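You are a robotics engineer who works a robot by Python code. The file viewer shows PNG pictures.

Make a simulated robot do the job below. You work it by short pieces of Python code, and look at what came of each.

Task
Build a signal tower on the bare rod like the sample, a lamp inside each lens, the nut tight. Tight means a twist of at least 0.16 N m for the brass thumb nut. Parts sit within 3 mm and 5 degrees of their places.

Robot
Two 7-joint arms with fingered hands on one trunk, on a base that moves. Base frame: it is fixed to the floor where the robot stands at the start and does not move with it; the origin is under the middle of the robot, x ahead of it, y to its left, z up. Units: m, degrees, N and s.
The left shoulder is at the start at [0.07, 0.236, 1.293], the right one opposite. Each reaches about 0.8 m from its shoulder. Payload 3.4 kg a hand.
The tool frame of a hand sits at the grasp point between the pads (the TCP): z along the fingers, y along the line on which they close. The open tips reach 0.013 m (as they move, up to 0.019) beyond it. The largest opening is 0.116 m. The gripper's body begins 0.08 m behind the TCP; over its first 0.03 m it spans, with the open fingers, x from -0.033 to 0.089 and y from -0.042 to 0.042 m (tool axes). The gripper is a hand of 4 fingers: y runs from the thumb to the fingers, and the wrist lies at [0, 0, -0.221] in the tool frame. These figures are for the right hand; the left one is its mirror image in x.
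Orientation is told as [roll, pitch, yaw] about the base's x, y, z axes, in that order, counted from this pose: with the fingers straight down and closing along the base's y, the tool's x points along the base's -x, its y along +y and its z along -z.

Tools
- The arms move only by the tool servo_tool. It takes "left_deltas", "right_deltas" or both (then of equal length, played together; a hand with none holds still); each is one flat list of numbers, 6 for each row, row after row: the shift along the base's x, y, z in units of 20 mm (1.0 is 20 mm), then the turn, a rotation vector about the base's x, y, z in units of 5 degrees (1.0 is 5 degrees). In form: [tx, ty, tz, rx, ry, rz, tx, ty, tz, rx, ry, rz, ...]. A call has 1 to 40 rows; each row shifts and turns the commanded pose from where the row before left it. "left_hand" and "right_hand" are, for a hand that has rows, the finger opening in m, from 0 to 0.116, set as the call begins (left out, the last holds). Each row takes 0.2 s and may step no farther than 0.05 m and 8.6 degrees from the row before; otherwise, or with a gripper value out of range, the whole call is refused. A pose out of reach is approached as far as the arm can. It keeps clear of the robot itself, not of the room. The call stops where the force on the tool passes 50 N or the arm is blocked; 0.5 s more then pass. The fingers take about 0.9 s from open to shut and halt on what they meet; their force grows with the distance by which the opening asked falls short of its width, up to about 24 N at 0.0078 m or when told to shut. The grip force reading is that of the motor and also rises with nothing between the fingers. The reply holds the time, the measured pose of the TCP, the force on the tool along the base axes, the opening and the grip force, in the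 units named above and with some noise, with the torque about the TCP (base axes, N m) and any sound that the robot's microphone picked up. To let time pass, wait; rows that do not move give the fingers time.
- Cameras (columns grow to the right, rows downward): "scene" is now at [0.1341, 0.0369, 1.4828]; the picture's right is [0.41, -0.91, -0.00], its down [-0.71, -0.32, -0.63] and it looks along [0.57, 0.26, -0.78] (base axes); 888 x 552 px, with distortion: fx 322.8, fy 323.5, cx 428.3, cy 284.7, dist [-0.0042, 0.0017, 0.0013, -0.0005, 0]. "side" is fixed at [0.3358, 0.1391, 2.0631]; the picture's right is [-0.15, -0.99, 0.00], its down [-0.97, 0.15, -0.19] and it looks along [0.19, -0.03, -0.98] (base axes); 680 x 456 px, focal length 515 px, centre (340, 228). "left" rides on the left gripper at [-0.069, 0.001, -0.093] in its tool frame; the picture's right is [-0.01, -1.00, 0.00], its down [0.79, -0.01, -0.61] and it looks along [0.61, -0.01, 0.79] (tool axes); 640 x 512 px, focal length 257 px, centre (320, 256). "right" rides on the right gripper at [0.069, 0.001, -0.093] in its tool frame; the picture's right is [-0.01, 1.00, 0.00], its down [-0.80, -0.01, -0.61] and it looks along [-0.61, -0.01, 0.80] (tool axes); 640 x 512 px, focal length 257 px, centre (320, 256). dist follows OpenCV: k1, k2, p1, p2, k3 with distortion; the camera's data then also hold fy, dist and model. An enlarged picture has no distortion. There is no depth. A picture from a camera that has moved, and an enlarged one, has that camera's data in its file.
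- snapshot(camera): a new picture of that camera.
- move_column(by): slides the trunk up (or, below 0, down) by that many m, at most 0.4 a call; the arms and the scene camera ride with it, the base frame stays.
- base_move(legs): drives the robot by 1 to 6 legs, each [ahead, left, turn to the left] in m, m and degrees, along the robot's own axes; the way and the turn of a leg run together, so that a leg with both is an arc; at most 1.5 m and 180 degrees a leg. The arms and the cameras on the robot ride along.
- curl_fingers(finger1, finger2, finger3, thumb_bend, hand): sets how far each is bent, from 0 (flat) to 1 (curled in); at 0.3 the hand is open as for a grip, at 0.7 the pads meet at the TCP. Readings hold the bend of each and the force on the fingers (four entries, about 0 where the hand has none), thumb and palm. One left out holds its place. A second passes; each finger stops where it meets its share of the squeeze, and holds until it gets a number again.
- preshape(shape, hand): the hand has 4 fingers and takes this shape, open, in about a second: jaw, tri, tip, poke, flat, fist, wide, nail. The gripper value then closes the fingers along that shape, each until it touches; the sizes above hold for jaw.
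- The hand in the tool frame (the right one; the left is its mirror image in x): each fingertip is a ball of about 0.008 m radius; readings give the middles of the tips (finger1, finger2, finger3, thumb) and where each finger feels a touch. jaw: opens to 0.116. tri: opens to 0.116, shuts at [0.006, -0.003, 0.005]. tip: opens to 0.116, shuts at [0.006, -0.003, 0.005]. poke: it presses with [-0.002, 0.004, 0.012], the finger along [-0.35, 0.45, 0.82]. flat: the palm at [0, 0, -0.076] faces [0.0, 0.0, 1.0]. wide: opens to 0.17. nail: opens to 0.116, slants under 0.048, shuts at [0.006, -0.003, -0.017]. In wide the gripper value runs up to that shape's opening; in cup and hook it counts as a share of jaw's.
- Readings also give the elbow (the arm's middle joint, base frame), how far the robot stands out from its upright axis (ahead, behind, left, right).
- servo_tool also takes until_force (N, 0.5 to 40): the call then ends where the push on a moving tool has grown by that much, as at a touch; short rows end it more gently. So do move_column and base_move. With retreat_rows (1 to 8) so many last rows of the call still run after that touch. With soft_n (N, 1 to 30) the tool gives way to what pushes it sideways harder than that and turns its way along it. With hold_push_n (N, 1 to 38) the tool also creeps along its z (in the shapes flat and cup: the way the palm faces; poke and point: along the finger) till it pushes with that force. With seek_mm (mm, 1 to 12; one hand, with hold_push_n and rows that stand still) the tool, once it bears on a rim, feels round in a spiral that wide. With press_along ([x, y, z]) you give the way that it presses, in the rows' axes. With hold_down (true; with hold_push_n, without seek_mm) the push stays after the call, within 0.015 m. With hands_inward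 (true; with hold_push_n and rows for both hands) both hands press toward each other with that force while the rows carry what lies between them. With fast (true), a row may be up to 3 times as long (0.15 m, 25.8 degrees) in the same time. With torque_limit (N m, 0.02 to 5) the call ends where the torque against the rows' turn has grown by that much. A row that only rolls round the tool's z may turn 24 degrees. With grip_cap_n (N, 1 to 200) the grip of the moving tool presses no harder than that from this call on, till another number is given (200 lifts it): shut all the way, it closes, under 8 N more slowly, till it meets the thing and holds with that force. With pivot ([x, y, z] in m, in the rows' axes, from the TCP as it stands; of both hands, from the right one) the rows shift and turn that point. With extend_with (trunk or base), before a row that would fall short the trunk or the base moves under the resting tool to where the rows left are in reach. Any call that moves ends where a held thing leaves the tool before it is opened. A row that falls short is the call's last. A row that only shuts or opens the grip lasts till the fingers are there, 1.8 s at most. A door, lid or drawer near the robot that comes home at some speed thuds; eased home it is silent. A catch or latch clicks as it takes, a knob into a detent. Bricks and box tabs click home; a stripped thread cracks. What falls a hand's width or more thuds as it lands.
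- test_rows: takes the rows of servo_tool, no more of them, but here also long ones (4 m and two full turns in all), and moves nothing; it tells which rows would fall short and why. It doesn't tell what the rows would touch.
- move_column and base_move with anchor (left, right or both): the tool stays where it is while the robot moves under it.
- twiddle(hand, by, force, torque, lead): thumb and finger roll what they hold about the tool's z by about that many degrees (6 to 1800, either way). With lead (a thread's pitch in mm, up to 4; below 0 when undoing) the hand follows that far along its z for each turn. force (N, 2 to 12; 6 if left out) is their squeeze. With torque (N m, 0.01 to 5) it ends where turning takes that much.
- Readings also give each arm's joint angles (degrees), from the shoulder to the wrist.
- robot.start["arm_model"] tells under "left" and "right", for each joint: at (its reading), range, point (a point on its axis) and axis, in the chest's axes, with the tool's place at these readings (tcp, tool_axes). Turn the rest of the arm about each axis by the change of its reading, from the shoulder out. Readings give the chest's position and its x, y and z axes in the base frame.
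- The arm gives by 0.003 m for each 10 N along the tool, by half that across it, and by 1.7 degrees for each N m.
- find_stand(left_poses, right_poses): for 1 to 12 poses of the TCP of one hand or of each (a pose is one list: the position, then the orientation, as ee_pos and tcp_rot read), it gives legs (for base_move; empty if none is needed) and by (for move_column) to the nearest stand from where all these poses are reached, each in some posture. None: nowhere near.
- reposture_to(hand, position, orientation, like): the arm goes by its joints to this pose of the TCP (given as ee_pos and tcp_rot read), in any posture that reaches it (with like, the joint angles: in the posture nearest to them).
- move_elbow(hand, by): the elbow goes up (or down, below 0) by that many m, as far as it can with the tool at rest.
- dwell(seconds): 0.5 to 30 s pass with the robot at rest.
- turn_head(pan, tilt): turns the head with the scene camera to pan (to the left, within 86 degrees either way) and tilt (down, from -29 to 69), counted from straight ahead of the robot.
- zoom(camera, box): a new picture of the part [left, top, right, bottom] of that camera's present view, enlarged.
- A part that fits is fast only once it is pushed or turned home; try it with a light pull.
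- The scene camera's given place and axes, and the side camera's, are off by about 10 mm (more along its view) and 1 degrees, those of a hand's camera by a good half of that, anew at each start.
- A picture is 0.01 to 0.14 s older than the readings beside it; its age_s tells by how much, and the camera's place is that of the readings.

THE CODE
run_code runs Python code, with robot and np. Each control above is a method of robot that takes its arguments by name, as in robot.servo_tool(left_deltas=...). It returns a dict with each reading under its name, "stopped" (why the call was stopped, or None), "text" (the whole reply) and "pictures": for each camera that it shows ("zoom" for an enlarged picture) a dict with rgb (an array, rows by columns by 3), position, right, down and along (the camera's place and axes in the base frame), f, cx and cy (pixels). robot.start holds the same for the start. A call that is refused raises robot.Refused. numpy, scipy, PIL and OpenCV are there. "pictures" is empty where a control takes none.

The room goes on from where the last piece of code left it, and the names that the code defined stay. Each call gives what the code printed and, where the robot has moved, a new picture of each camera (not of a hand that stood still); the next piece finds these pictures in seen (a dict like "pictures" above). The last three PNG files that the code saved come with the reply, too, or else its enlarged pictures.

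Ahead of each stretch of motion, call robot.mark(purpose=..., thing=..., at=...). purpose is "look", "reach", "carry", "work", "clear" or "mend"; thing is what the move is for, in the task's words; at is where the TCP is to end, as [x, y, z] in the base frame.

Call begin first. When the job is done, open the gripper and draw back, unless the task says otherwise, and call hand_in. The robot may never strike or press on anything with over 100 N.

Request:
begin()

```text
The code runs in /workdir/runs/start0.
time_s: 0.0
left_ee_pos: [0.3003, 0.3671, 1.2187]
left_tcp_rot: [0.1, -0.1, 0.0]
left_wrist_force: [0.3, 0.1, -0.2]
left_wrist_torque: [-0.03, 0.0, 0.0]
left_width: 0.1162
left_finger_force: 0.0
left_shape: jaw
left_bend: [0.3, 0.3, 0.3, 0.3]
left_finger forces: [0.1, 0.0, 0.0, 0.1, 0.0, 0.0]
left_fingertips: [[-0.0188, 0.0653, 0.0054], [0.0187, 0.0657, 0.0044], [0.0194, -0.066, 0.0045], [-0.0196, -0.066, 0.0042]]
left_joint angles: [41.7, 112.4, -18.2, 128.9, -60.8, 98.4, -60.5]
left_elbow: [0.0273, 0.4906, 1.3839]
right_ee_pos: [0.4155, -0.3242, 1.2378]
right_tcp_rot: [0.0, 0.1, -0.1]
right_wrist_force: [0.9, 0.7, 1.1]
right_wrist_torque: [-0.02, -0.01, 0.0]
right_width: 0.116
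right_finger_force: 0.0
right_shape: jaw
right_bend: [0.3, 0.3, 0.3, 0.3]
right_finger forces: [0.1, 0.1, 0.1, 0.0, 0.0, 0.1]
right_fingertips: [[0.0191, 0.0655, 0.0051], [-0.019, 0.066, 0.0053], [-0.0198, -0.0655, 0.0049], [0.0188, -0.0661, 0.005]]
right_joint angles: [-17.8, 122.0, 32.6, 106.6, 122.3, -91.5, -58.8]
right_elbow: [0.1421, -0.4593, 1.4343]
trunk travel left (down, up): [-0.8, 0.14]
robot x, y, heading: [-0.0013, -0.0004, 0.1]
stands out: [0.464, 0.263, 0.567, 0.536]
chest position: [0.0026, 0.0005, 1.2926]
chest axes: [[1.0, 0.0, -0.0015], [0.0, 1.0, -0.0002], [0.0015, 0.0002, 1.0]]
head pan, tilt: [24.1, 50.9]
at 0 s; pictures: scene, right, left, side
```

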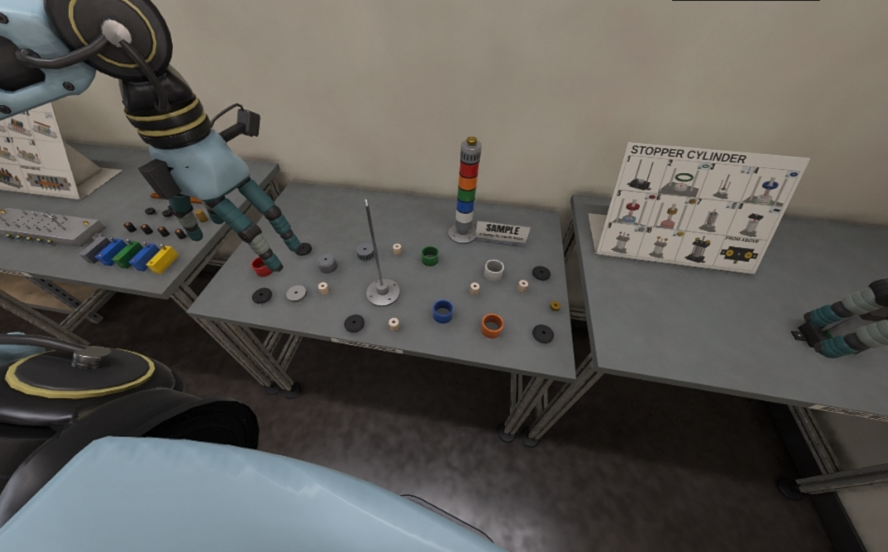

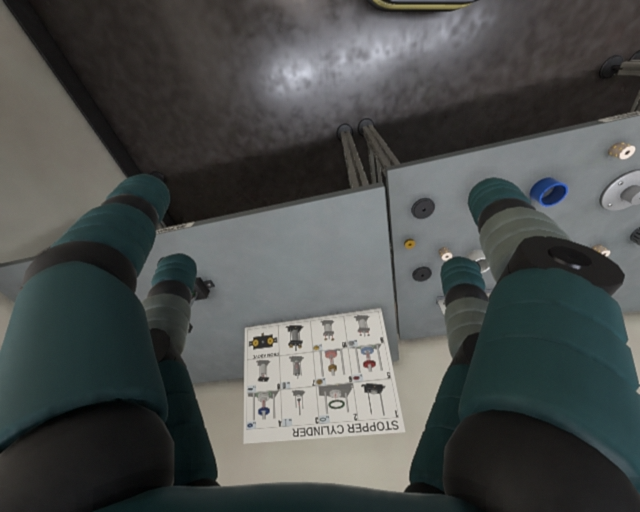

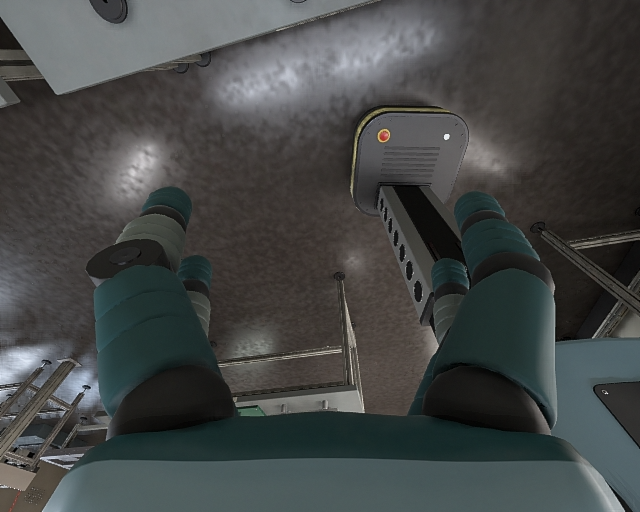

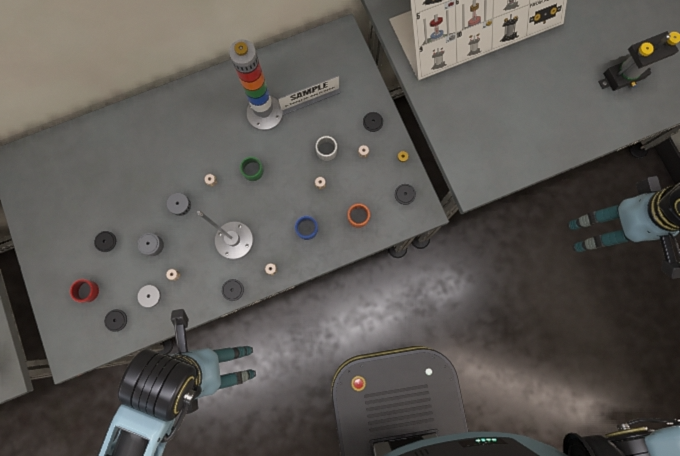

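```python
from PIL import Image
import cv2, json
print(robot.start.keys())
for k,v in robot.start['pictures'].items():
    print(k,{a:(b if a!='rgb' else b.shape) for a,b in v.items()})
print(robot.start['arm_model'])
Z={}
def zm(cam,box,name):
    r=robot.zoom(camera=cam,box=box)
    p=r['pictures']['zoom']; Z[name]=p
    Image.fromarray(p['rgb']).save(name+'.png')
    print(name,{a:(b if a!='rgb' else b.shape) for a,b in p.items()})
    return p
zm('scene',[420,125,540,255],'s_sample')
zm('side',[205,30,345,140],'d_sample')
zm('scene',[235,190,415,345],'s_left')
```

```text
dict_keys(['stopped', 'text', 'time_s', 'left_ee_pos', 'left_tcp_rot', 'left_wrist_force', 'left_wrist_torque', 'left_width', 'left_finger_force', 'left_shape', 'left_bend', 'left_finger forces', 'left_fingertips', 'left_joint angles', 'left_elbow', 'right_ee_pos', 'right_tcp_rot', 'right_wrist_force', 'right_wrist_torque', 'right_width', 'right_finger_force', 'right_shape', 'right_bend', 'right_finger forces', 'right_fingertips', 'right_joint angles', 'right_elbow', 'trunk travel left (down, up)', 'robot x, y, heading', 'stands out', 'chest position', 'chest axes', 'head pan, tilt', 'pictures', 'arm_model'])
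scene {'position': array([0.1341, 0.0369, 1.4828]), 'right': array([ 4.081e-01, -9.129e-01, -4.000e-04]), 'down': array([-0.7097, -0.3169, -0.6292]), 'along': array([ 0.5743,  0.2571, -0.7772]), 'f': 322.8, 'cx': 428.3, 'cy': 284.7, 'fy': 323.5, 'dist': array([-0.0042,  0.0017,  0.0013, -0.0005,  0.    ]), 'model': 'radial', 'age_s': 0.126, 'rgb': (552, 888, 3)}
right {'position': array([ 0.348 , -0.3227,  1.3302]), 'right': array([1.240e-02, 9.999e-01, 3.000e-04]), 'down': array([ 0.7952, -0.01  ,  0.6062]), 'along': array([ 0.6062, -0.0072, -0.7953]), 'f': 257.4, 'cx': 320.0, 'cy': 256.0, 'age_s': 0.124, 'rgb': (512, 640, 3)}
left {'position': array([0.3684, 0.3679, 1.311 ]), 'right': array([ 0.0079, -1.    , -0.0014]), 'down': array([-0.7947, -0.0071,  0.607 ]), 'along': array([-0.6071, -0.0036, -0.7947]), 'f': 257.4, 'cx': 320.0, 'cy': 256.0, 'age_s': 0.097, 'rgb': (512, 640, 3)}
side {'position': array([0.3358, 0.1391, 2.0631]), 'right': array([-0.1529, -0.9882,  0.    ]), 'down': array([-0.9702,  0.1501, -0.1904]), 'along': array([ 0.1882, -0.0291, -0.9817]), 'f': 514.9, 'cx': 340.0, 'cy': 228.0, 'age_s': 0.098, 'rgb': (456, 680, 3)}
{'left': {'at': [41.71, 112.41, -18.17, 128.92, -60.83, 98.37, -60.47], 'range': [[-66.0, 170.0], [-23.0, 147.0], [-147.0, 147.0], [2.0, 144.0], [-164.0, 164.0], [-115.0, 115.0], [-172.0, 172.0]], 'point': [[0.0681, 0.169, 0.0002], [0.0681, 0.2359, 0.0002], [0.0472, 0.3117, 0.0236], [0.0244, 0.4921, 0.09], [0.1185, 0.4674, 0.1181], [0.296, 0.3667, 0.1484], [0.2962, 0.3667, 0.0934]], 'axis': [[0.0, -1.0, -0.0002], [0.7455, -0.0001, 0.6665], [0.254, -0.9245, -0.2843], [0.3529, 0.3623, -0.8627], [-0.8602, 0.4883, -0.1469], [0.4934, 0.8698, 0.0022], [-0.0022, -0.0012, 1.0]], 'slides': [False, False, False, False, False, False, False], 'tcp':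 [0.2965, 0.3669, -0.073], 'tool_axes': [[-1.0, 0.0006, -0.0022], [0.0006, 1.0, 0.0013], [0.0022, 0.0012, -1.0]]}, 'right': {'at': [-17.78, 121.96, 32.6, 106.63, 122.25, -91.46, -58.84], 'range': [[-66.0, 170.0], [-23.0, 147.0], [-147.0, 147.0], [2.0, 144.0], [-164.0, 164.0], [-115.0, 115.0], [-172.0, 172.0]], 'point': [[0.0681, -0.1694, 0.0002], [0.0681, -0.2363, 0.0001], [0.0813, -0.3059, 0.0415], [0.1391, -0.4602, 0.1432], [0.2344, -0.4311, 0.1612], [0.411, -0.3246, 0.1669], [0.4112, -0.3245, 0.1119]], 'axis': [[0.0, -1.0, -0.0002], [-0.9527, -0.0001, 0.3039], [0.1609, -0.8485, 0.5042], [-0.2961, 0.4458, 0.8447], [0.8561, 0.516, 0.0277], [0.5162, -0.8565, 0.0012], [0.0026, 0.0002, -1.0]], 'slides': [False, False, False, False, False, False, False], 'tcp': [0.4116, -0.3245, -0.0545], 'tool_axes': [[-1.0, 0.0013, -0.0026], [0.0013, 1.0, 0.0002], [0.0026, 0.0002, -1.0]]}}
s_sample {'position': array([0.1341, 0.0369, 1.4828]), 'right': array([ 4.081e-01, -9.129e-01, -4.000e-04]), 'down': array([-0.7097, -0.3169, -0.6292]), 'along': array([ 0.5743,  0.2571, -0.7772]), 'f': 1360.8, 'cx': 225.2, 'cy': 674.2, 'age_s': 0.126, 'rgb': (549, 888, 3)}
d_sample {'position': array([0.3358, 0.1391, 2.0631]), 'right': array([-0.1529, -0.9882,  0.    ]), 'down': array([-0.9702,  0.1501, -0.1904]), 'along': array([ 0.1882, -0.0291, -0.9817]), 'f': 2134.5, 'cx': 609.5, 'cy': 820.8, 'age_s': 0.098, 'rgb': (456, 680, 3)}
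s_left {'position': array([0.1341, 0.0369, 1.4828]), 'right': array([ 4.081e-01, -9.129e-01, -4.000e-04]), 'down': array([-0.7097, -0.3169, -0.6292]), 'along': array([ 0.5743,  0.2571, -0.7772]), 'f': 1143.9, 'cx': 810.4, 'cy': 336.1, 'age_s': 0.126, 'rgb': (549, 888, 3)}
at 0 s; pictures: s_sample.png, d_sample.png, s_left.png
```

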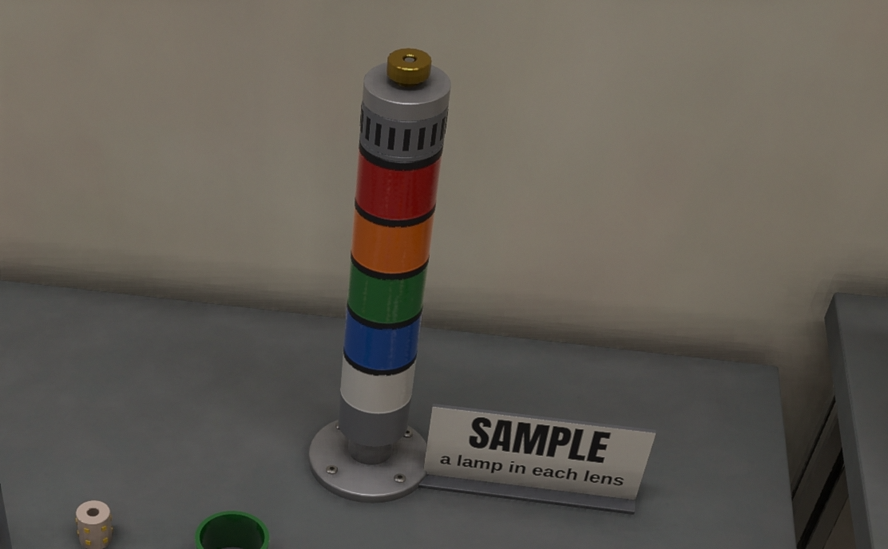

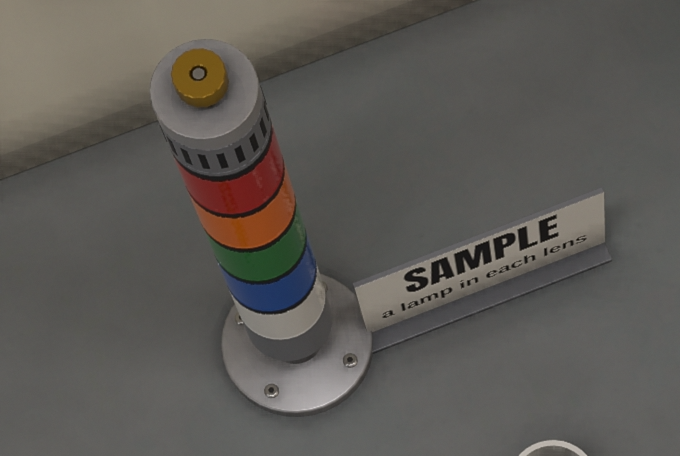

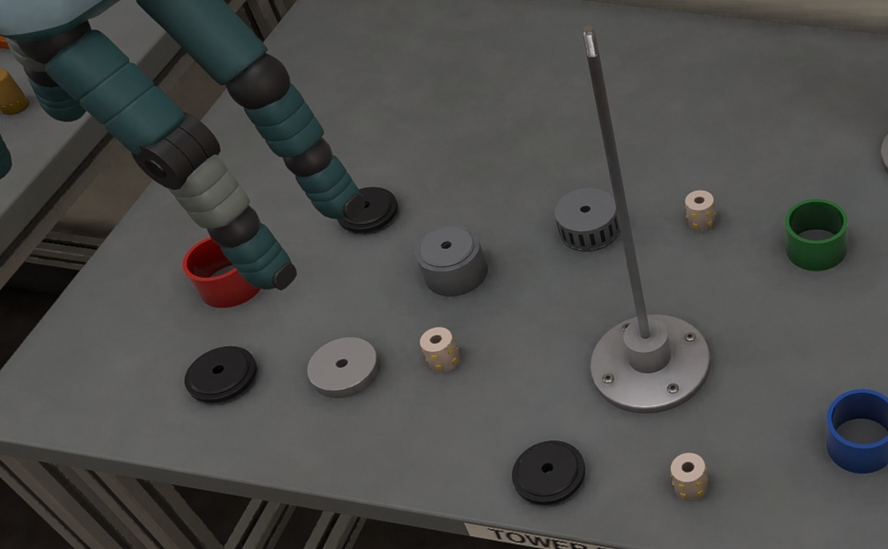

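```python
zm('scene',[405,230,575,350],'s_right')
zm('scene',[440,130,500,190],'s_sample_top')
zm('scene',[435,185,495,250],'s_sample_bot')
```

```text
s_right {'position': array([0.1341, 0.0369, 1.4828]), 'right': array([ 4.081e-01, -9.129e-01, -4.000e-04]), 'down': array([-0.7097, -0.3169, -0.6292]), 'along': array([ 0.5743,  0.2571, -0.7772]), 'f': 1478.9, 'cx': 160.6, 'cy': 250.8, 'age_s': 0.126, 'rgb': (549, 888, 3)}
s_sample_top {'position': array([0.1341, 0.0369, 1.4828]), 'right': array([ 4.081e-01, -9.129e-01, -4.000e-04]), 'down': array([-0.7097, -0.3169, -0.6292]), 'along': array([ 0.5743,  0.2571, -0.7772]), 'f': 2943.4, 'cx': 62.6, 'cy': 1412.2, 'age_s': 0.126, 'rgb': (549, 888, 3)}
s_sample_bot {'position': array([0.1341, 0.0369, 1.4828]), 'right': array([ 4.081e-01, -9.129e-01, -4.000e-04]), 'down': array([-0.7097, -0.3169, -0.6292]), 'along': array([ 0.5743,  0.2571, -0.7772]), 'f': 2725.1, 'cx': 133.3, 'cy': 841.6, 'age_s': 0.126, 'rgb': (549, 888, 3)}
at 0 s; pictures: s_right.png, s_sample_top.png, s_sample_bot.png
```

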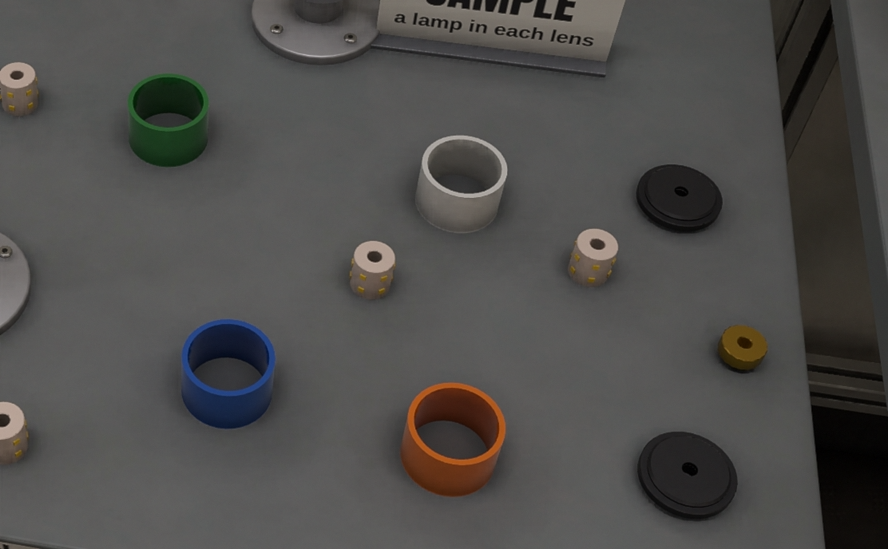

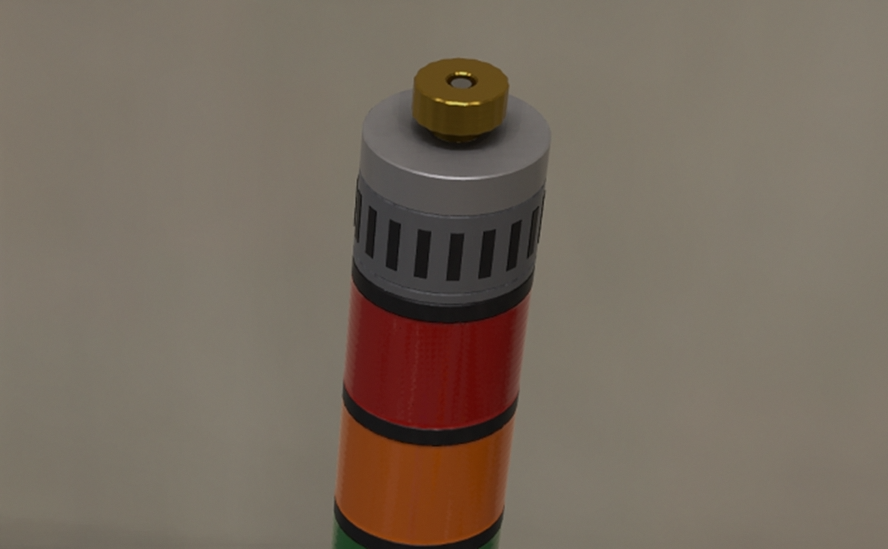

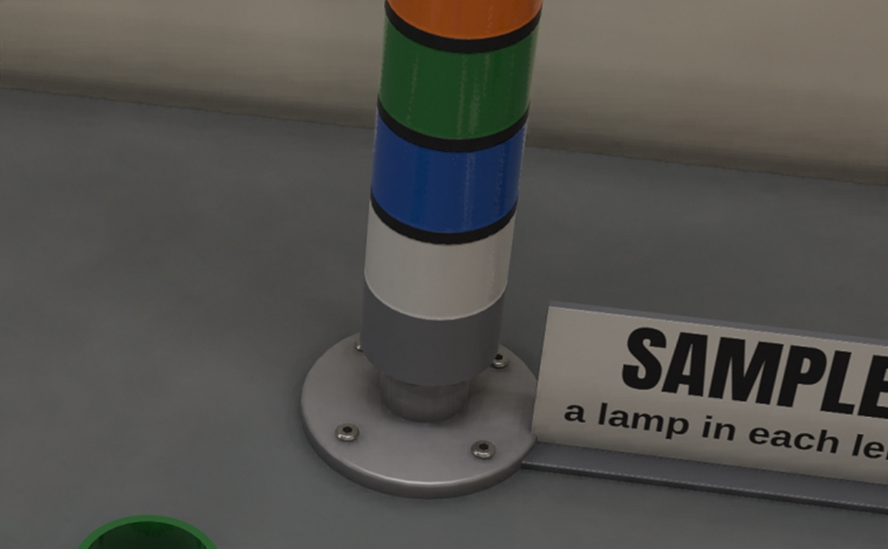

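```python
zm('side',[60,185,270,340],'d_left')
zm('side',[230,100,430,290],'d_right')
zm('side',[0,0,460,400],'d_all')
```

```text
d_left {'position': array([0.3358, 0.1391, 2.0631]), 'right': array([-0.1529, -0.9882,  0.    ]), 'down': array([-0.9702,  0.1501, -0.1904]), 'along': array([ 0.1882, -0.0291, -0.9817]), 'f': 1514.8, 'cx': 854.8, 'cy': 126.5, 'age_s': 0.098, 'rgb': (456, 680, 3)}
d_right {'position': array([0.3358, 0.1391, 2.0631]), 'right': array([-0.1529, -0.9882,  0.    ]), 'down': array([-0.9702,  0.1501, -0.1904]), 'along': array([ 0.1882, -0.0291, -0.9817]), 'f': 1235.8, 'cx': 364.0, 'cy': 307.2, 'age_s': 0.098, 'rgb': (456, 680, 3)}
d_all {'position': array([0.3358, 0.1391, 2.0631]), 'right': array([-0.1529, -0.9882,  0.    ]), 'down': array([-0.9702,  0.1501, -0.1904]), 'along': array([ 0.1882, -0.0291, -0.9817]), 'f': 587.0, 'cx': 387.6, 'cy': 259.9, 'age_s': 0.098, 'rgb': (456, 680, 3)}
at 0 s; pictures: d_left.png, d_right.png, d_all.png
```

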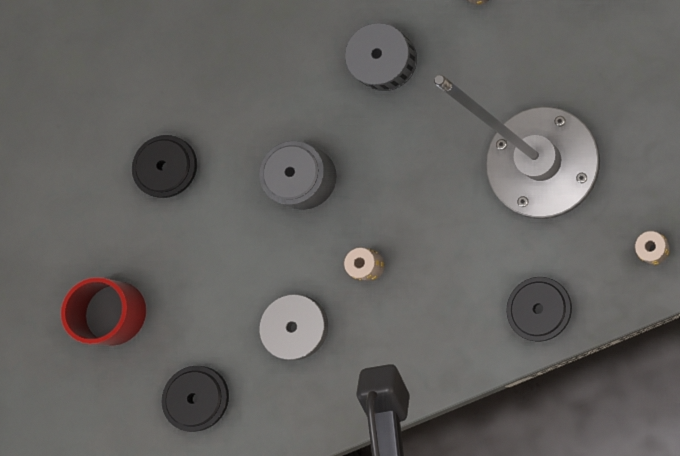

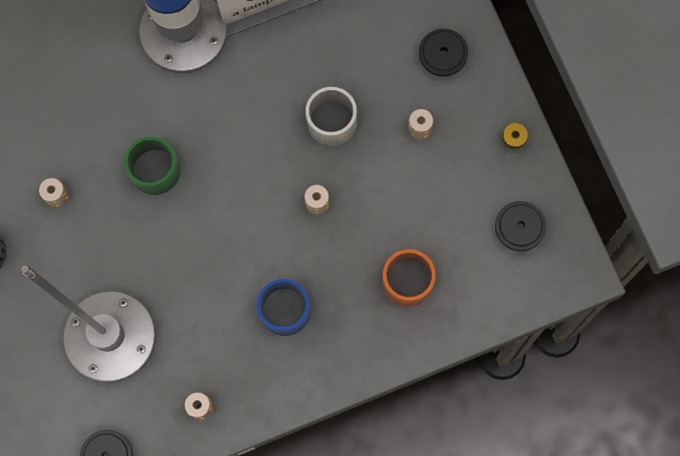

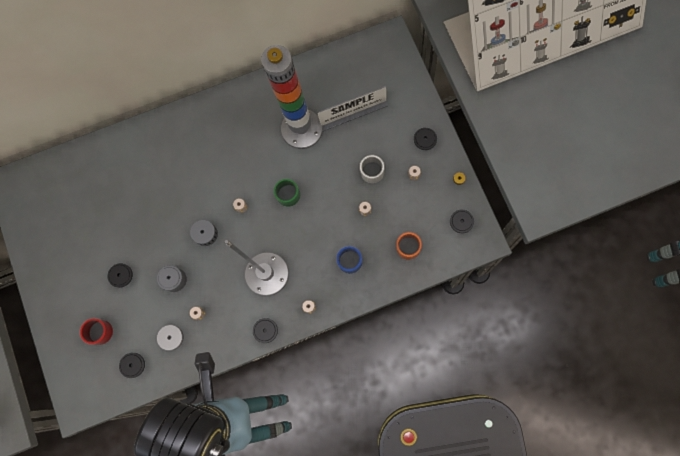

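```python
def ray(p,u,v):
    f=p['f']; fy=p.get('fy',f)
    x=(u-p['cx'])/f; y=(v-p['cy'])/fy
    if 'dist' in p:
        K=np.array([[f,0,p['cx']],[0,fy,p['cy']],[0,0,1.]])
        x,y=cv2.undistortPoints(np.array([[[u,v]]],float),K,np.array(p['dist'],float))[0,0]
    d=np.array(p['right'])*x+np.array(p['down'])*y+np.array(p['along'])
    return np.array(p['position'],float),d/np.linalg.norm(d)
def proj(p,P):
    P=np.atleast_2d(P)-np.array(p['position'])
    R=np.array([p['right'],p['down'],p['along']])
    c=P@R.T
    x=c[:,0]/c[:,2]; y=c[:,1]/c[:,2]
    if 'dist' in p:
        k1,k2,p1,p2,k3=p['dist']; r2=x*x+y*y; g=1+k1*r2+k2*r2*r2+k3*r2**3
        x,y=x*g+2*p1*x*y+p2*(r2+2*x*x), y*g+p1*(r2+2*y*y)+2*p2*x*y
    return np.stack([x*p['f']+p['cx'],y*p.get('fy',p['f'])+p['cy']],1)
def tri(rays):
    A=np.zeros((3,3));b=np.zeros(3)
    for o,d in rays:
        M=np.eye(3)-np.outer(d,d);A+=M;b+=M@o
    P=np.linalg.solve(A,b)
    res=[np.linalg.norm((np.eye(3)-np.outer(d,d))@(P-o)) for o,d in rays]
    return P,res
def onz(p,u,v,z):
    o,d=ray(p,u,v); return o+d*(z-o[2])/d[2]
obs={
'body':[('s_left',446,245),('d_left',289.5,172)],
'buzz':[('s_left',585,209),('d_left',376.5,53.5)],
'cap':[('s_left',341.5,363),('d_left',291.5,327)],
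'discA':[('s_left',218,369.5),('d_left',192,398.5)],
'discB':[('s_left',367,204),('d_left',161,165.5)],
'discC':[('s_left',547.5,467.5),('d_left',538,308.5)],
'discD':[('s_right',690,469),('d_right',521,224.5)],
'discE':[('s_right',681.5,191),('d_right',444,49.5)],
'lampA':[('s_left',436,338.5),('d_left',359.5,263)],
'lampB':[('s_left',688,466),('d_left',650,246)],
'lampC':[('s_left',699,200),('d_right',51,189.5)],
'lampD':[('s_right',374.5,256.5),('d_right',316.5,196.5)],
'lampE':[('s_right',597.5,244),('d_right',421,120.5)],
'nut':[('s_right',744.5,342.5),('d_right',515.5,134)],
'white':[('s_right',464,165.5),('d_right',331.5,112)],
'blue':[('s_right',228.5,357.5),('d_right',283,305)],
'green':[('s_right',168,101.5),('d_right',150.5,162)],
'orange':[('s_right',455.5,423.5),('d_right',409.5,275.5)],
'rodtop':[('s_left',589,31),('d_left',439,79)],
'rodbase':[('s_left',645,336),('d_left',535,156)],
'samptop':[('s_sample',409,58),('d_sample',198.5,73.5)],
}
P0={}
for k,o in obs.items():
    P,res=tri([ray(Z[n],u,v) for n,u,v in o]); P0[k]=P
    print(k,P.round(4),np.round(res,4))
```

```text
body [0.6145 0.5849 0.7865] [0.0011 0.0011]
buzz [0.7091 0.5069 0.7749] [0.0032 0.0032]
cap [0.4858 0.5994 0.769 ] [0.0002 0.0002]
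discA [0.4405 0.6866 0.7674] [0.002 0.002]
discB [0.6449 0.7029 0.7594] [0.0012 0.0012]
discC [0.4664 0.3913 0.779 ] [0.0028 0.0028]
discD [ 0.6492 -0.0714  0.758 ] [0.0112 0.0112]
discE [ 0.8644 -0.0237  0.7504] [0.0104 0.0104]
lampA [0.5279 0.533  0.7862] [0.001 0.001]
lampB [0.5016 0.2912 0.7948] [0.0049 0.0049]
lampC [0.7603 0.4197 0.7749] [0.0046 0.0046]
lampD [0.7074 0.141  0.7778] [0.0084 0.0084]
lampE [0.7778 0.017  0.7719] [0.0099 0.0099]
nut [ 0.7528 -0.0841  0.7552] [0.0113 0.0113]
white [0.7983 0.1117 0.782 ] [0.009 0.009]
blue [0.5916 0.1916 0.793 ] [0.0073 0.0073]
green [0.7711 0.3099 0.7843] [0.0062 0.0062]
orange [0.6034 0.0584 0.7905] [0.0099 0.0099]
rodtop [0.5985 0.3836 1.0713] [0.0039 0.0039]
rodbase [0.5927 0.3776 0.7949] [0.0045 0.0045]
samptop [0.9394 0.2642 1.0676] [0.0073 0.0073]
at 0 s; pictures: none, as the robot has not moved
```

```python
S0=robot.start['pictures']
def zoom_at(cam,P,half,base=None):
    base=base or S0[cam]
    u,v=proj(base,P)[0]
    H,W=base['rgb'].shape[:2]
    hw=half*W/H
    r=robot.zoom(camera=cam,box=[float(u-hw),float(v-half),float(u+hw),float(v+half)])
    return r['pictures']['zoom']
def crop(p,P,hw,hh=None,scale=1):
    hh=hh or hw
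    u,v=proj(p,P)[0]
    M=np.array([[scale,0,-(u-hw)*scale],[0,scale,-(v-hh)*scale]])
    return cv2.warpAffine(p['rgb'],M,(int(2*hw*scale),int(2*hh*scale)),flags=cv2.INTER_CUBIC)
def gam(im,g=0.7):
    return (255*(im/255.)**g).astype(np.uint8)
ZS={};ZD={}
names=[k for k in obs]
for k in names:
    o=obs[k]
    Ps=onz(Z[o[0][0]],o[0][1],o[0][2],P0[k][2]); Pd=onz(Z[o[1][0]],o[1][1],o[1][2],P0[k][2])
    ZS[k]=(zoom_at('scene',Ps,30),Ps); ZD[k]=(zoom_at('side',Pd,25),Pd)
def mont(ims,n):
    while len(ims)%n: ims=ims+[np.zeros_like(ims[0])]
    return np.vstack([np.hstack(ims[i:i+n]) for i in range(0,len(ims),n)])
def lab(im,t):
    im=im.copy(); cv2.putText(im,t,(4,16),cv2.FONT_HERSHEY_SIMPLEX,0.55,(255,255,0),1); return im
a=[lab(gam(crop(ZS[k][0],ZS[k][1]-[0,0,0.008],125,scale=1.3)),k) for k in names]
Image.fromarray(mont(a[:12],4)).save('m1.png');Image.fromarray(mont(a[12:],4)).save('m2.png')
b=[lab(gam(crop(ZD[k][0],ZD[k][1],130,scale=1)),k) for k in names]
Image.fromarray(mont(b,6)).save('m3.png')
print(ZS['body'][0]['f'],ZD['body'][0]['f'])
```

```text
2955.6 4695.9
at 0 s; pictures: m1.png, m2.png, m3.png
```

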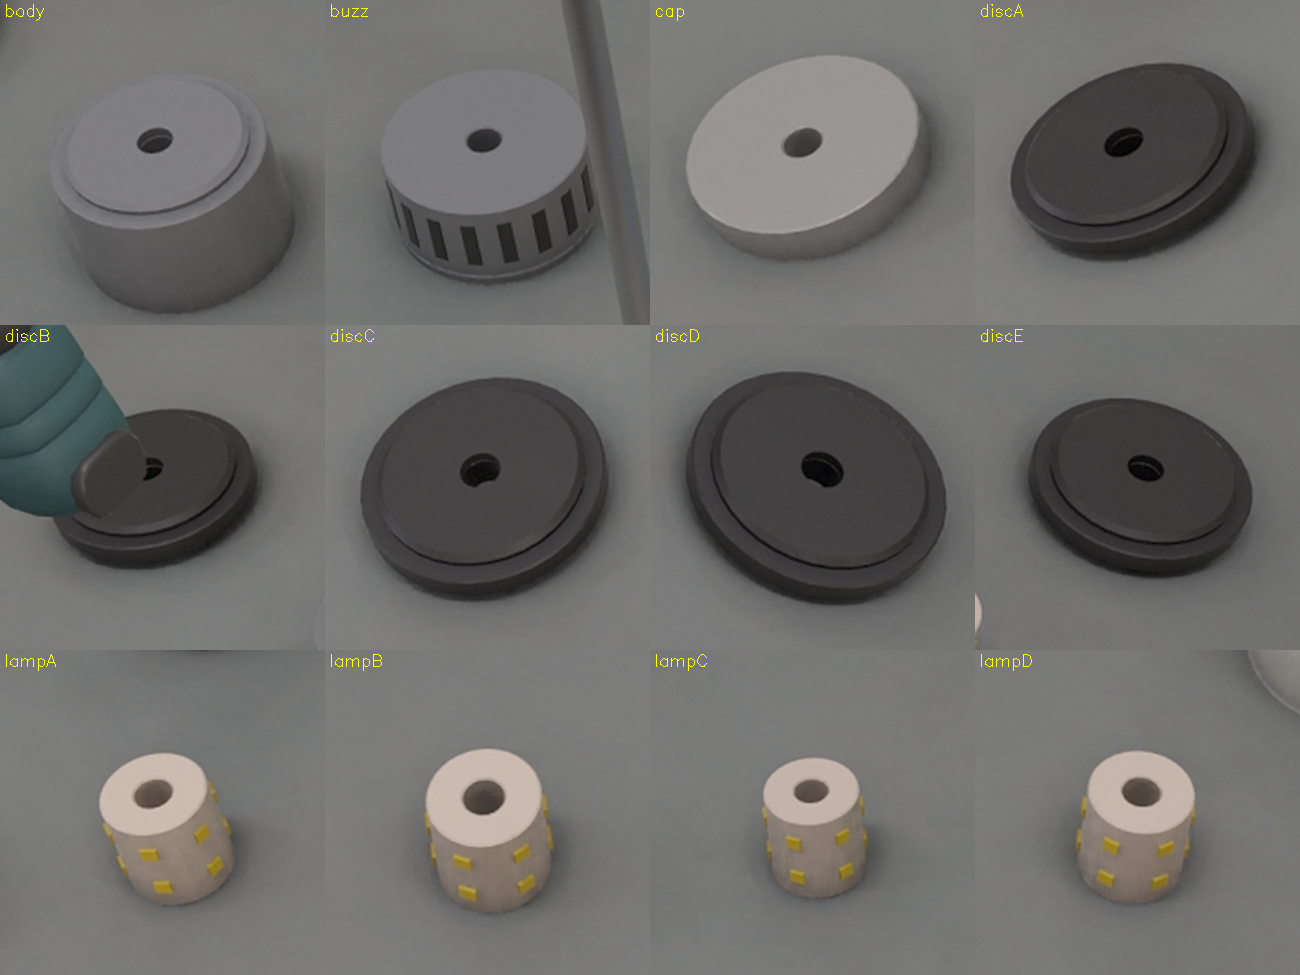

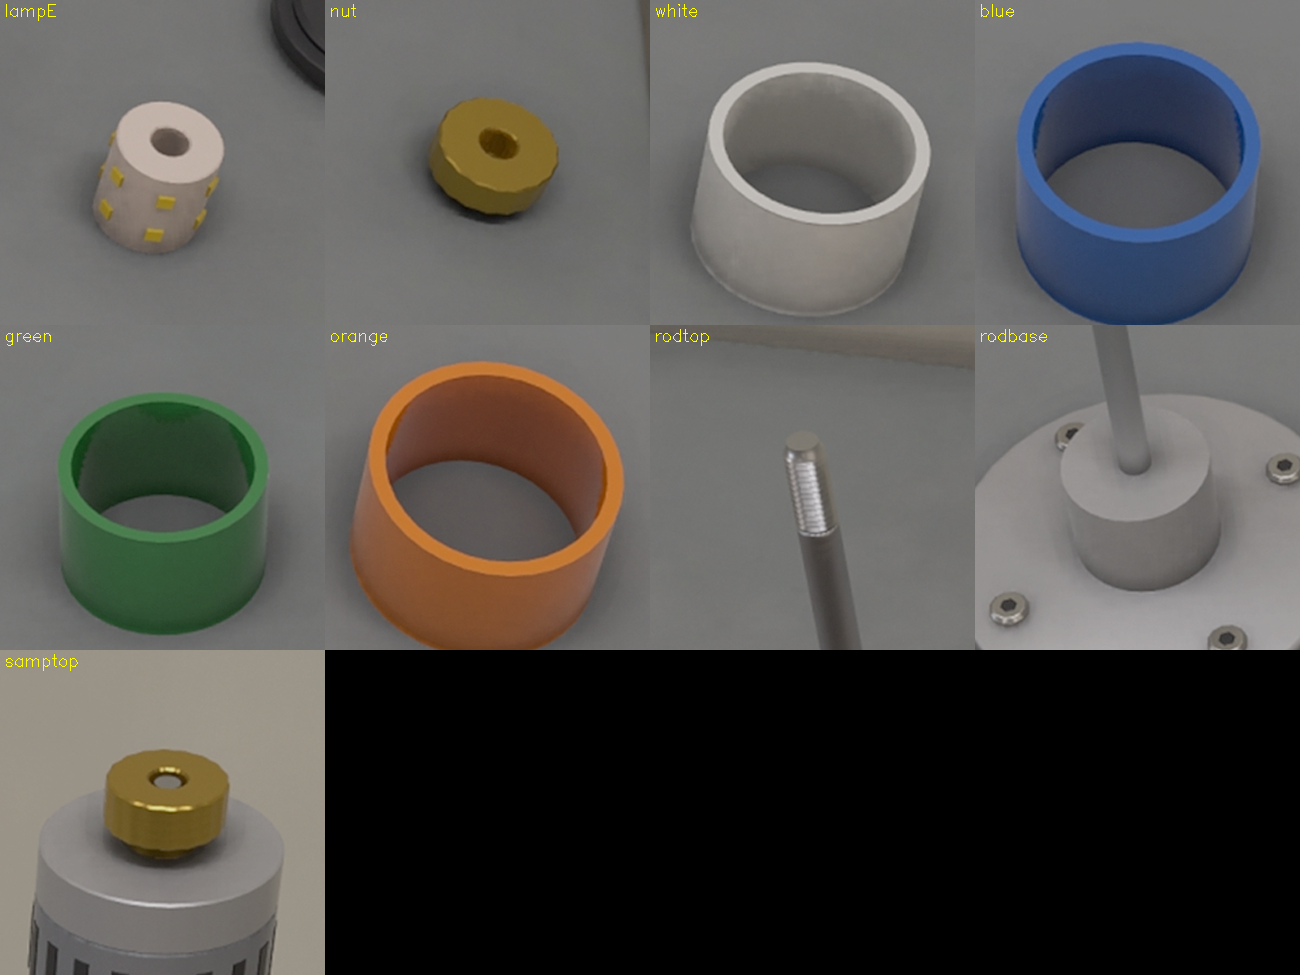

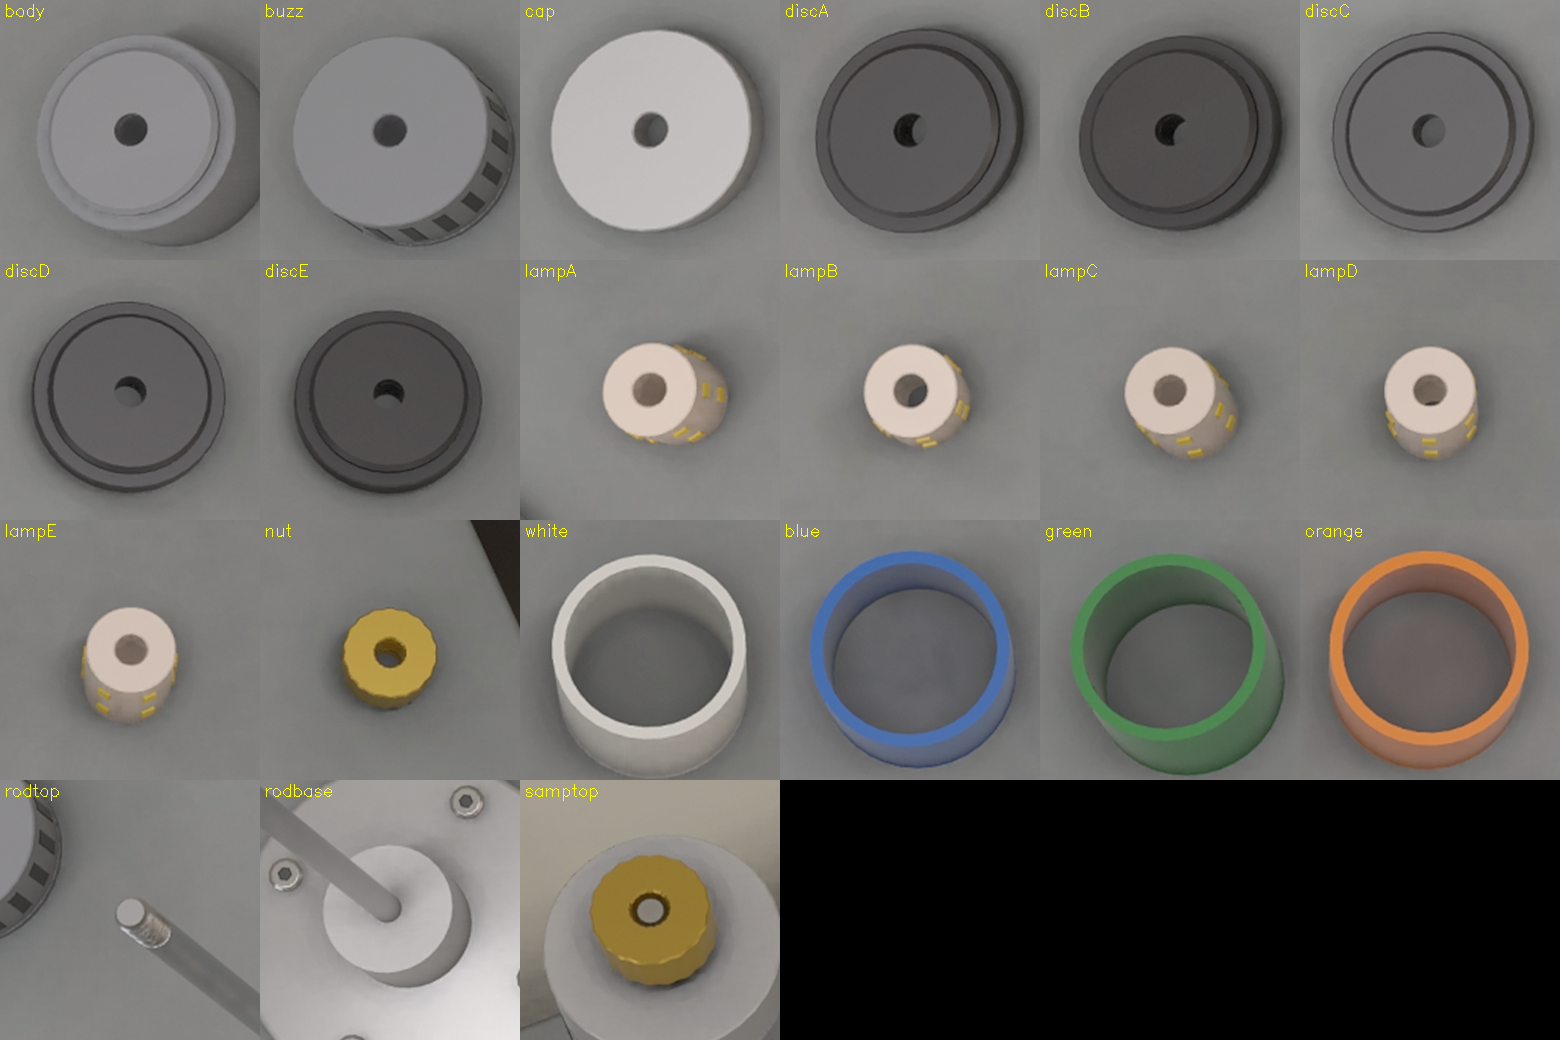

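```python
from scipy.optimize import least_squares
from scipy.ndimage import map_coordinates, gaussian_filter
from scipy.spatial.transform import Rotation as Rot
def circ(C,r,ang,n=None):
    if n is None:
        e1=np.array([1.,0,0]);e2=np.array([0,1.,0])
    else:
        n=n/np.linalg.norm(n); e1=np.array([1.,0,0])-n*n[0]; e1/=np.linalg.norm(e1); e2=np.cross(n,e1)
    return np.asarray(C)+r*(np.outer(np.cos(ang),e1)+np.outer(np.sin(ang),e2))
def smooth(p,s=1.0):
    key='_sm%g'%s
    if key not in p: p[key]=np.stack([gaussian_filter(p['rgb'][...,c].astype(np.float32),s) for c in range(3)],-1)
    return p[key]
def edge_search(p,uv,nr,w,s=1.0):
    im=smooth(p,s); t=np.arange(-w,w+0.01,0.25)
    pts=uv[:,None,:]+nr[:,None,:]*t[None,:,None]
    prof=np.stack([map_coordinates(im[...,c],[pts[...,1]-0.5,pts[...,0]-0.5],order=1,mode='nearest') for c in range(3)],-1)
    g=np.linalg.norm(prof[:,4:]-prof[:,:-4],axis=-1); tt=t[2:-2]
    i=g.argmax(1); st=g.max(1)
    H,W=im.shape[:2]
    ok=(i>0)&(i<len(tt)-1)&(uv[:,0]>w)&(uv[:,0]<W-w)&(uv[:,1]>w)&(uv[:,1]<H-w)
    return uv+nr*tt[i][:,None],st,ok
def circ_edges(p,C,r,w,ang=None,n=None,s=1.0):
    if ang is None: ang=np.linspace(0,2*np.pi,120,endpoint=False)
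    uv=proj(p,circ(C,r,ang,n)); tg=proj(p,circ(C,r,ang+0.01,n))-uv
    tg/=np.linalg.norm(tg,axis=1)[:,None]; nr=np.stack([tg[:,1],-tg[:,0]],1)
    return edge_search(p,uv,nr,w,s)
def rays(p,uv):
    d=np.outer((uv[:,0]-p['cx'])/p['f'],p['right'])+np.outer((uv[:,1]-p['cy'])/p.get('fy',p['f']),p['down'])+np.array(p['along'])
    return d
def backz(p,uv,z):
    d=rays(p,uv);o=np.array(p['position']); return o+d*((z-o[2])/d[:,2])[:,None]
def fit_circle(p,C,r,ws=(8,4,3),ang=None,fixr=False,minst=1.0):
    C=np.array(C,float)
    for w in ws:
        uv,st,ok=circ_edges(p,C,r,w,ang); ok&=st>minst
        Q=backz(p,uv[ok],C[2])
        f=lambda x:(np.hypot(Q[:,0]-x[0],Q[:,1]-x[1])-(r if fixr else x[2]))*1000
        s=least_squares(f,[C[0],C[1],r],loss='cauchy',f_scale=0.2)
        C[:2]=s.x[:2]
        if not fixr: r=s.x[2]
    e=np.abs(f(s.x))
    return C,r,uv[ok][e<0.5],np.median(e)
HF={}
for k in names:
    out=[]
    for D in (ZS,ZD):
        p,P=D[k]
        if k in('white','blue','green','orange'):
            C,r,uv,e=fit_circle(p,P,0.028,ws=(7,4,3))
        elif k=='rodtop': C,r,uv,e=fit_circle(p,P,0.003,ws=(5,3,3))
        elif k=='rodbase': C,r,uv,e=fit_circle(p,P,0.0175,ws=(8,4,3))
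        elif k=='samptop': C,r,uv,e=fit_circle(p,P,0.013,ws=(8,4,3))
        else: C,r,uv,e=fit_circle(p,P,0.0047,ws=(6,3,3))
        out.append((C,r,uv,e))
    HF[k]=out
    print(k,[(np.round(o[0],4).tolist(),round(o[1]*2000,2),len(o[2]),round(o[3],2)) for o in out])
zm('right',[395,130,640,300],'r0')
zm('scene',[170,150,330,290],'s_hand')
zm('side',[160,300,280,410],'d_hand')
```

```text
body [([0.6137, 0.5857, 0.7865], np.float64(8.75), 120, np.float64(0.08)), ([0.6153, 0.5838, 0.7865], np.float64(9.11), 120, np.float64(0.05))]
buzz [([0.7075, 0.5092, 0.7749], np.float64(8.91), 120, np.float64(0.07)), ([0.7107, 0.5043, 0.7749], np.float64(9.41), 120, np.float64(0.05))]
cap [([0.4857, 0.5988, 0.769], np.float64(8.79), 120, np.float64(0.07)), ([0.4856, 0.5993, 0.769], np.float64(9.5), 120, np.float64(0.06))]
discA [([0.4418, 0.685, 0.7674], np.float64(8.68), 120, np.float64(0.01)), ([0.4389, 0.6877, 0.7674], np.float64(9.07), 120, np.float64(0.04))]
discB [([0.6437, 0.7031, 0.7594], np.float64(8.99), 68, np.float64(0.04)), ([0.6441, 0.7035, 0.7594], np.float64(9.13), 109, np.float64(0.06))]
discC [([0.464, 0.3934, 0.779], np.float64(8.56), 107, np.float64(0.05)), ([0.4681, 0.3894, 0.779], np.float64(9.05), 120, np.float64(0.04))]
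discD [([0.6467, -0.0601, 0.758], np.float64(8.89), 110, np.float64(0.06)), ([0.6501, -0.0827, 0.758], np.float64(9.19), 120, np.float64(0.05))]
discE [([0.861, -0.0134, 0.7504], np.float64(8.95), 120, np.float64(0.05)), ([0.8651, -0.0337, 0.7504], np.float64(9.28), 116, np.float64(0.07))]
lampA [([0.5264, 0.5334, 0.7862], np.float64(8.82), 120, np.float64(0.07)), ([0.5287, 0.5323, 0.7862], np.float64(9.26), 120, np.float64(0.04))]
lampB [([0.4977, 0.2948, 0.7948], np.float64(8.78), 120, np.float64(0.04)), ([0.504, 0.287, 0.7948], np.float64(9.22), 120, np.float64(0.04))]
lampC [([0.7578, 0.4232, 0.7749], np.float64(8.9), 120, np.float64(0.07)), ([0.7626, 0.4157, 0.7749], np.float64(9.35), 120, np.float64(0.05))]
lampD [([0.704, 0.1488, 0.7778], np.float64(8.94), 120, np.float64(0.06)), ([0.7102, 0.133, 0.7778], np.float64(9.39), 120, np.float64(0.06))]
lampE [([0.7747, 0.0266, 0.7719], np.float64(9.04), 120, np.float64(0.06)), ([0.7799, 0.0069, 0.7719], np.float64(9.42), 120, np.float64(0.06))]
nut [([0.7499, -0.0729, 0.7552], np.float64(8.54), 118, np.float64(0.14)), ([0.7533, -0.0953, 0.7552], np.float64(9.29), 120, np.float64(0.07))]
white [([0.795, 0.1197, 0.782], np.float64(53.92), 120, np.float64(0.07)), ([0.8021, 0.1031, 0.782], np.float64(55.53), 120, np.float64(0.06))]
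blue [([0.5888, 0.1983, 0.793], np.float64(53.0), 120, np.float64(0.05)), ([0.5951, 0.1849, 0.793], np.float64(55.0), 120, np.float64(0.05))]
green [([0.7681, 0.3151, 0.7843], np.float64(53.54), 119, np.float64(0.07)), ([0.7749, 0.3048, 0.7843], np.float64(55.26), 118, np.float64(0.07))]
orange [([0.6006, 0.0674, 0.7905], np.float64(53.32), 120, np.float64(0.05)), ([0.6068, 0.0489, 0.7905], np.float64(55.2), 120, np.float64(0.05))]
rodtop [([0.5953, 0.3866, 1.0713], np.float64(5.38), 67, np.float64(0.16)), ([0.6002, 0.3804, 1.0713], np.float64(5.9), 115, np.float64(0.03))]
rodbase [([0.5911, 0.3814, 0.7949], np.float64(34.09), 108, np.float64(0.05)), ([0.5957, 0.3745, 0.7949], np.float64(35.34), 112, np.float64(0.04))]
samptop [([0.9349, 0.2699, 1.0676], np.float64(27.15), 102, np.float64(0.16)), ([0.9423, 0.2572, 1.0676], np.float64(27.73), 116, np.float64(0.11))]
r0 {'position': array([ 0.348 , -0.3227,  1.3302]), 'right': array([1.240e-02, 9.999e-01, 3.000e-04]), 'down': array([ 0.7952, -0.01  ,  0.6062]), 'along': array([ 0.6062, -0.0072, -0.7953]), 'f': 672.4, 'cx': -195.9, 'cy': 363.1, 'age_s': 0.124, 'rgb': (512, 640, 3)}
s_hand {'position': array([0.1341, 0.0369, 1.4828]), 'right': array([ 4.081e-01, -9.129e-01, -4.000e-04]), 'down': array([-0.7097, -0.3169, -0.6292]), 'along': array([ 0.5743,  0.2571, -0.7772]), 'f': 1264.0, 'cx': 1143.0, 'cy': 528.8, 'age_s': 0.126, 'rgb': (549, 888, 3)}
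d_hand {'position': array([0.3358, 0.1391, 2.0631]), 'right': array([-0.1529, -0.9882,  0.    ]), 'down': array([-0.9702,  0.1501, -0.1904]), 'along': array([ 0.1882, -0.0291, -0.9817]), 'f': 2134.5, 'cx': 837.5, 'cy': -298.5, 'age_s': 0.098, 'rgb': (456, 680, 3)}
at 0 s; pictures: r0.png, s_hand.png, d_hand.png
```

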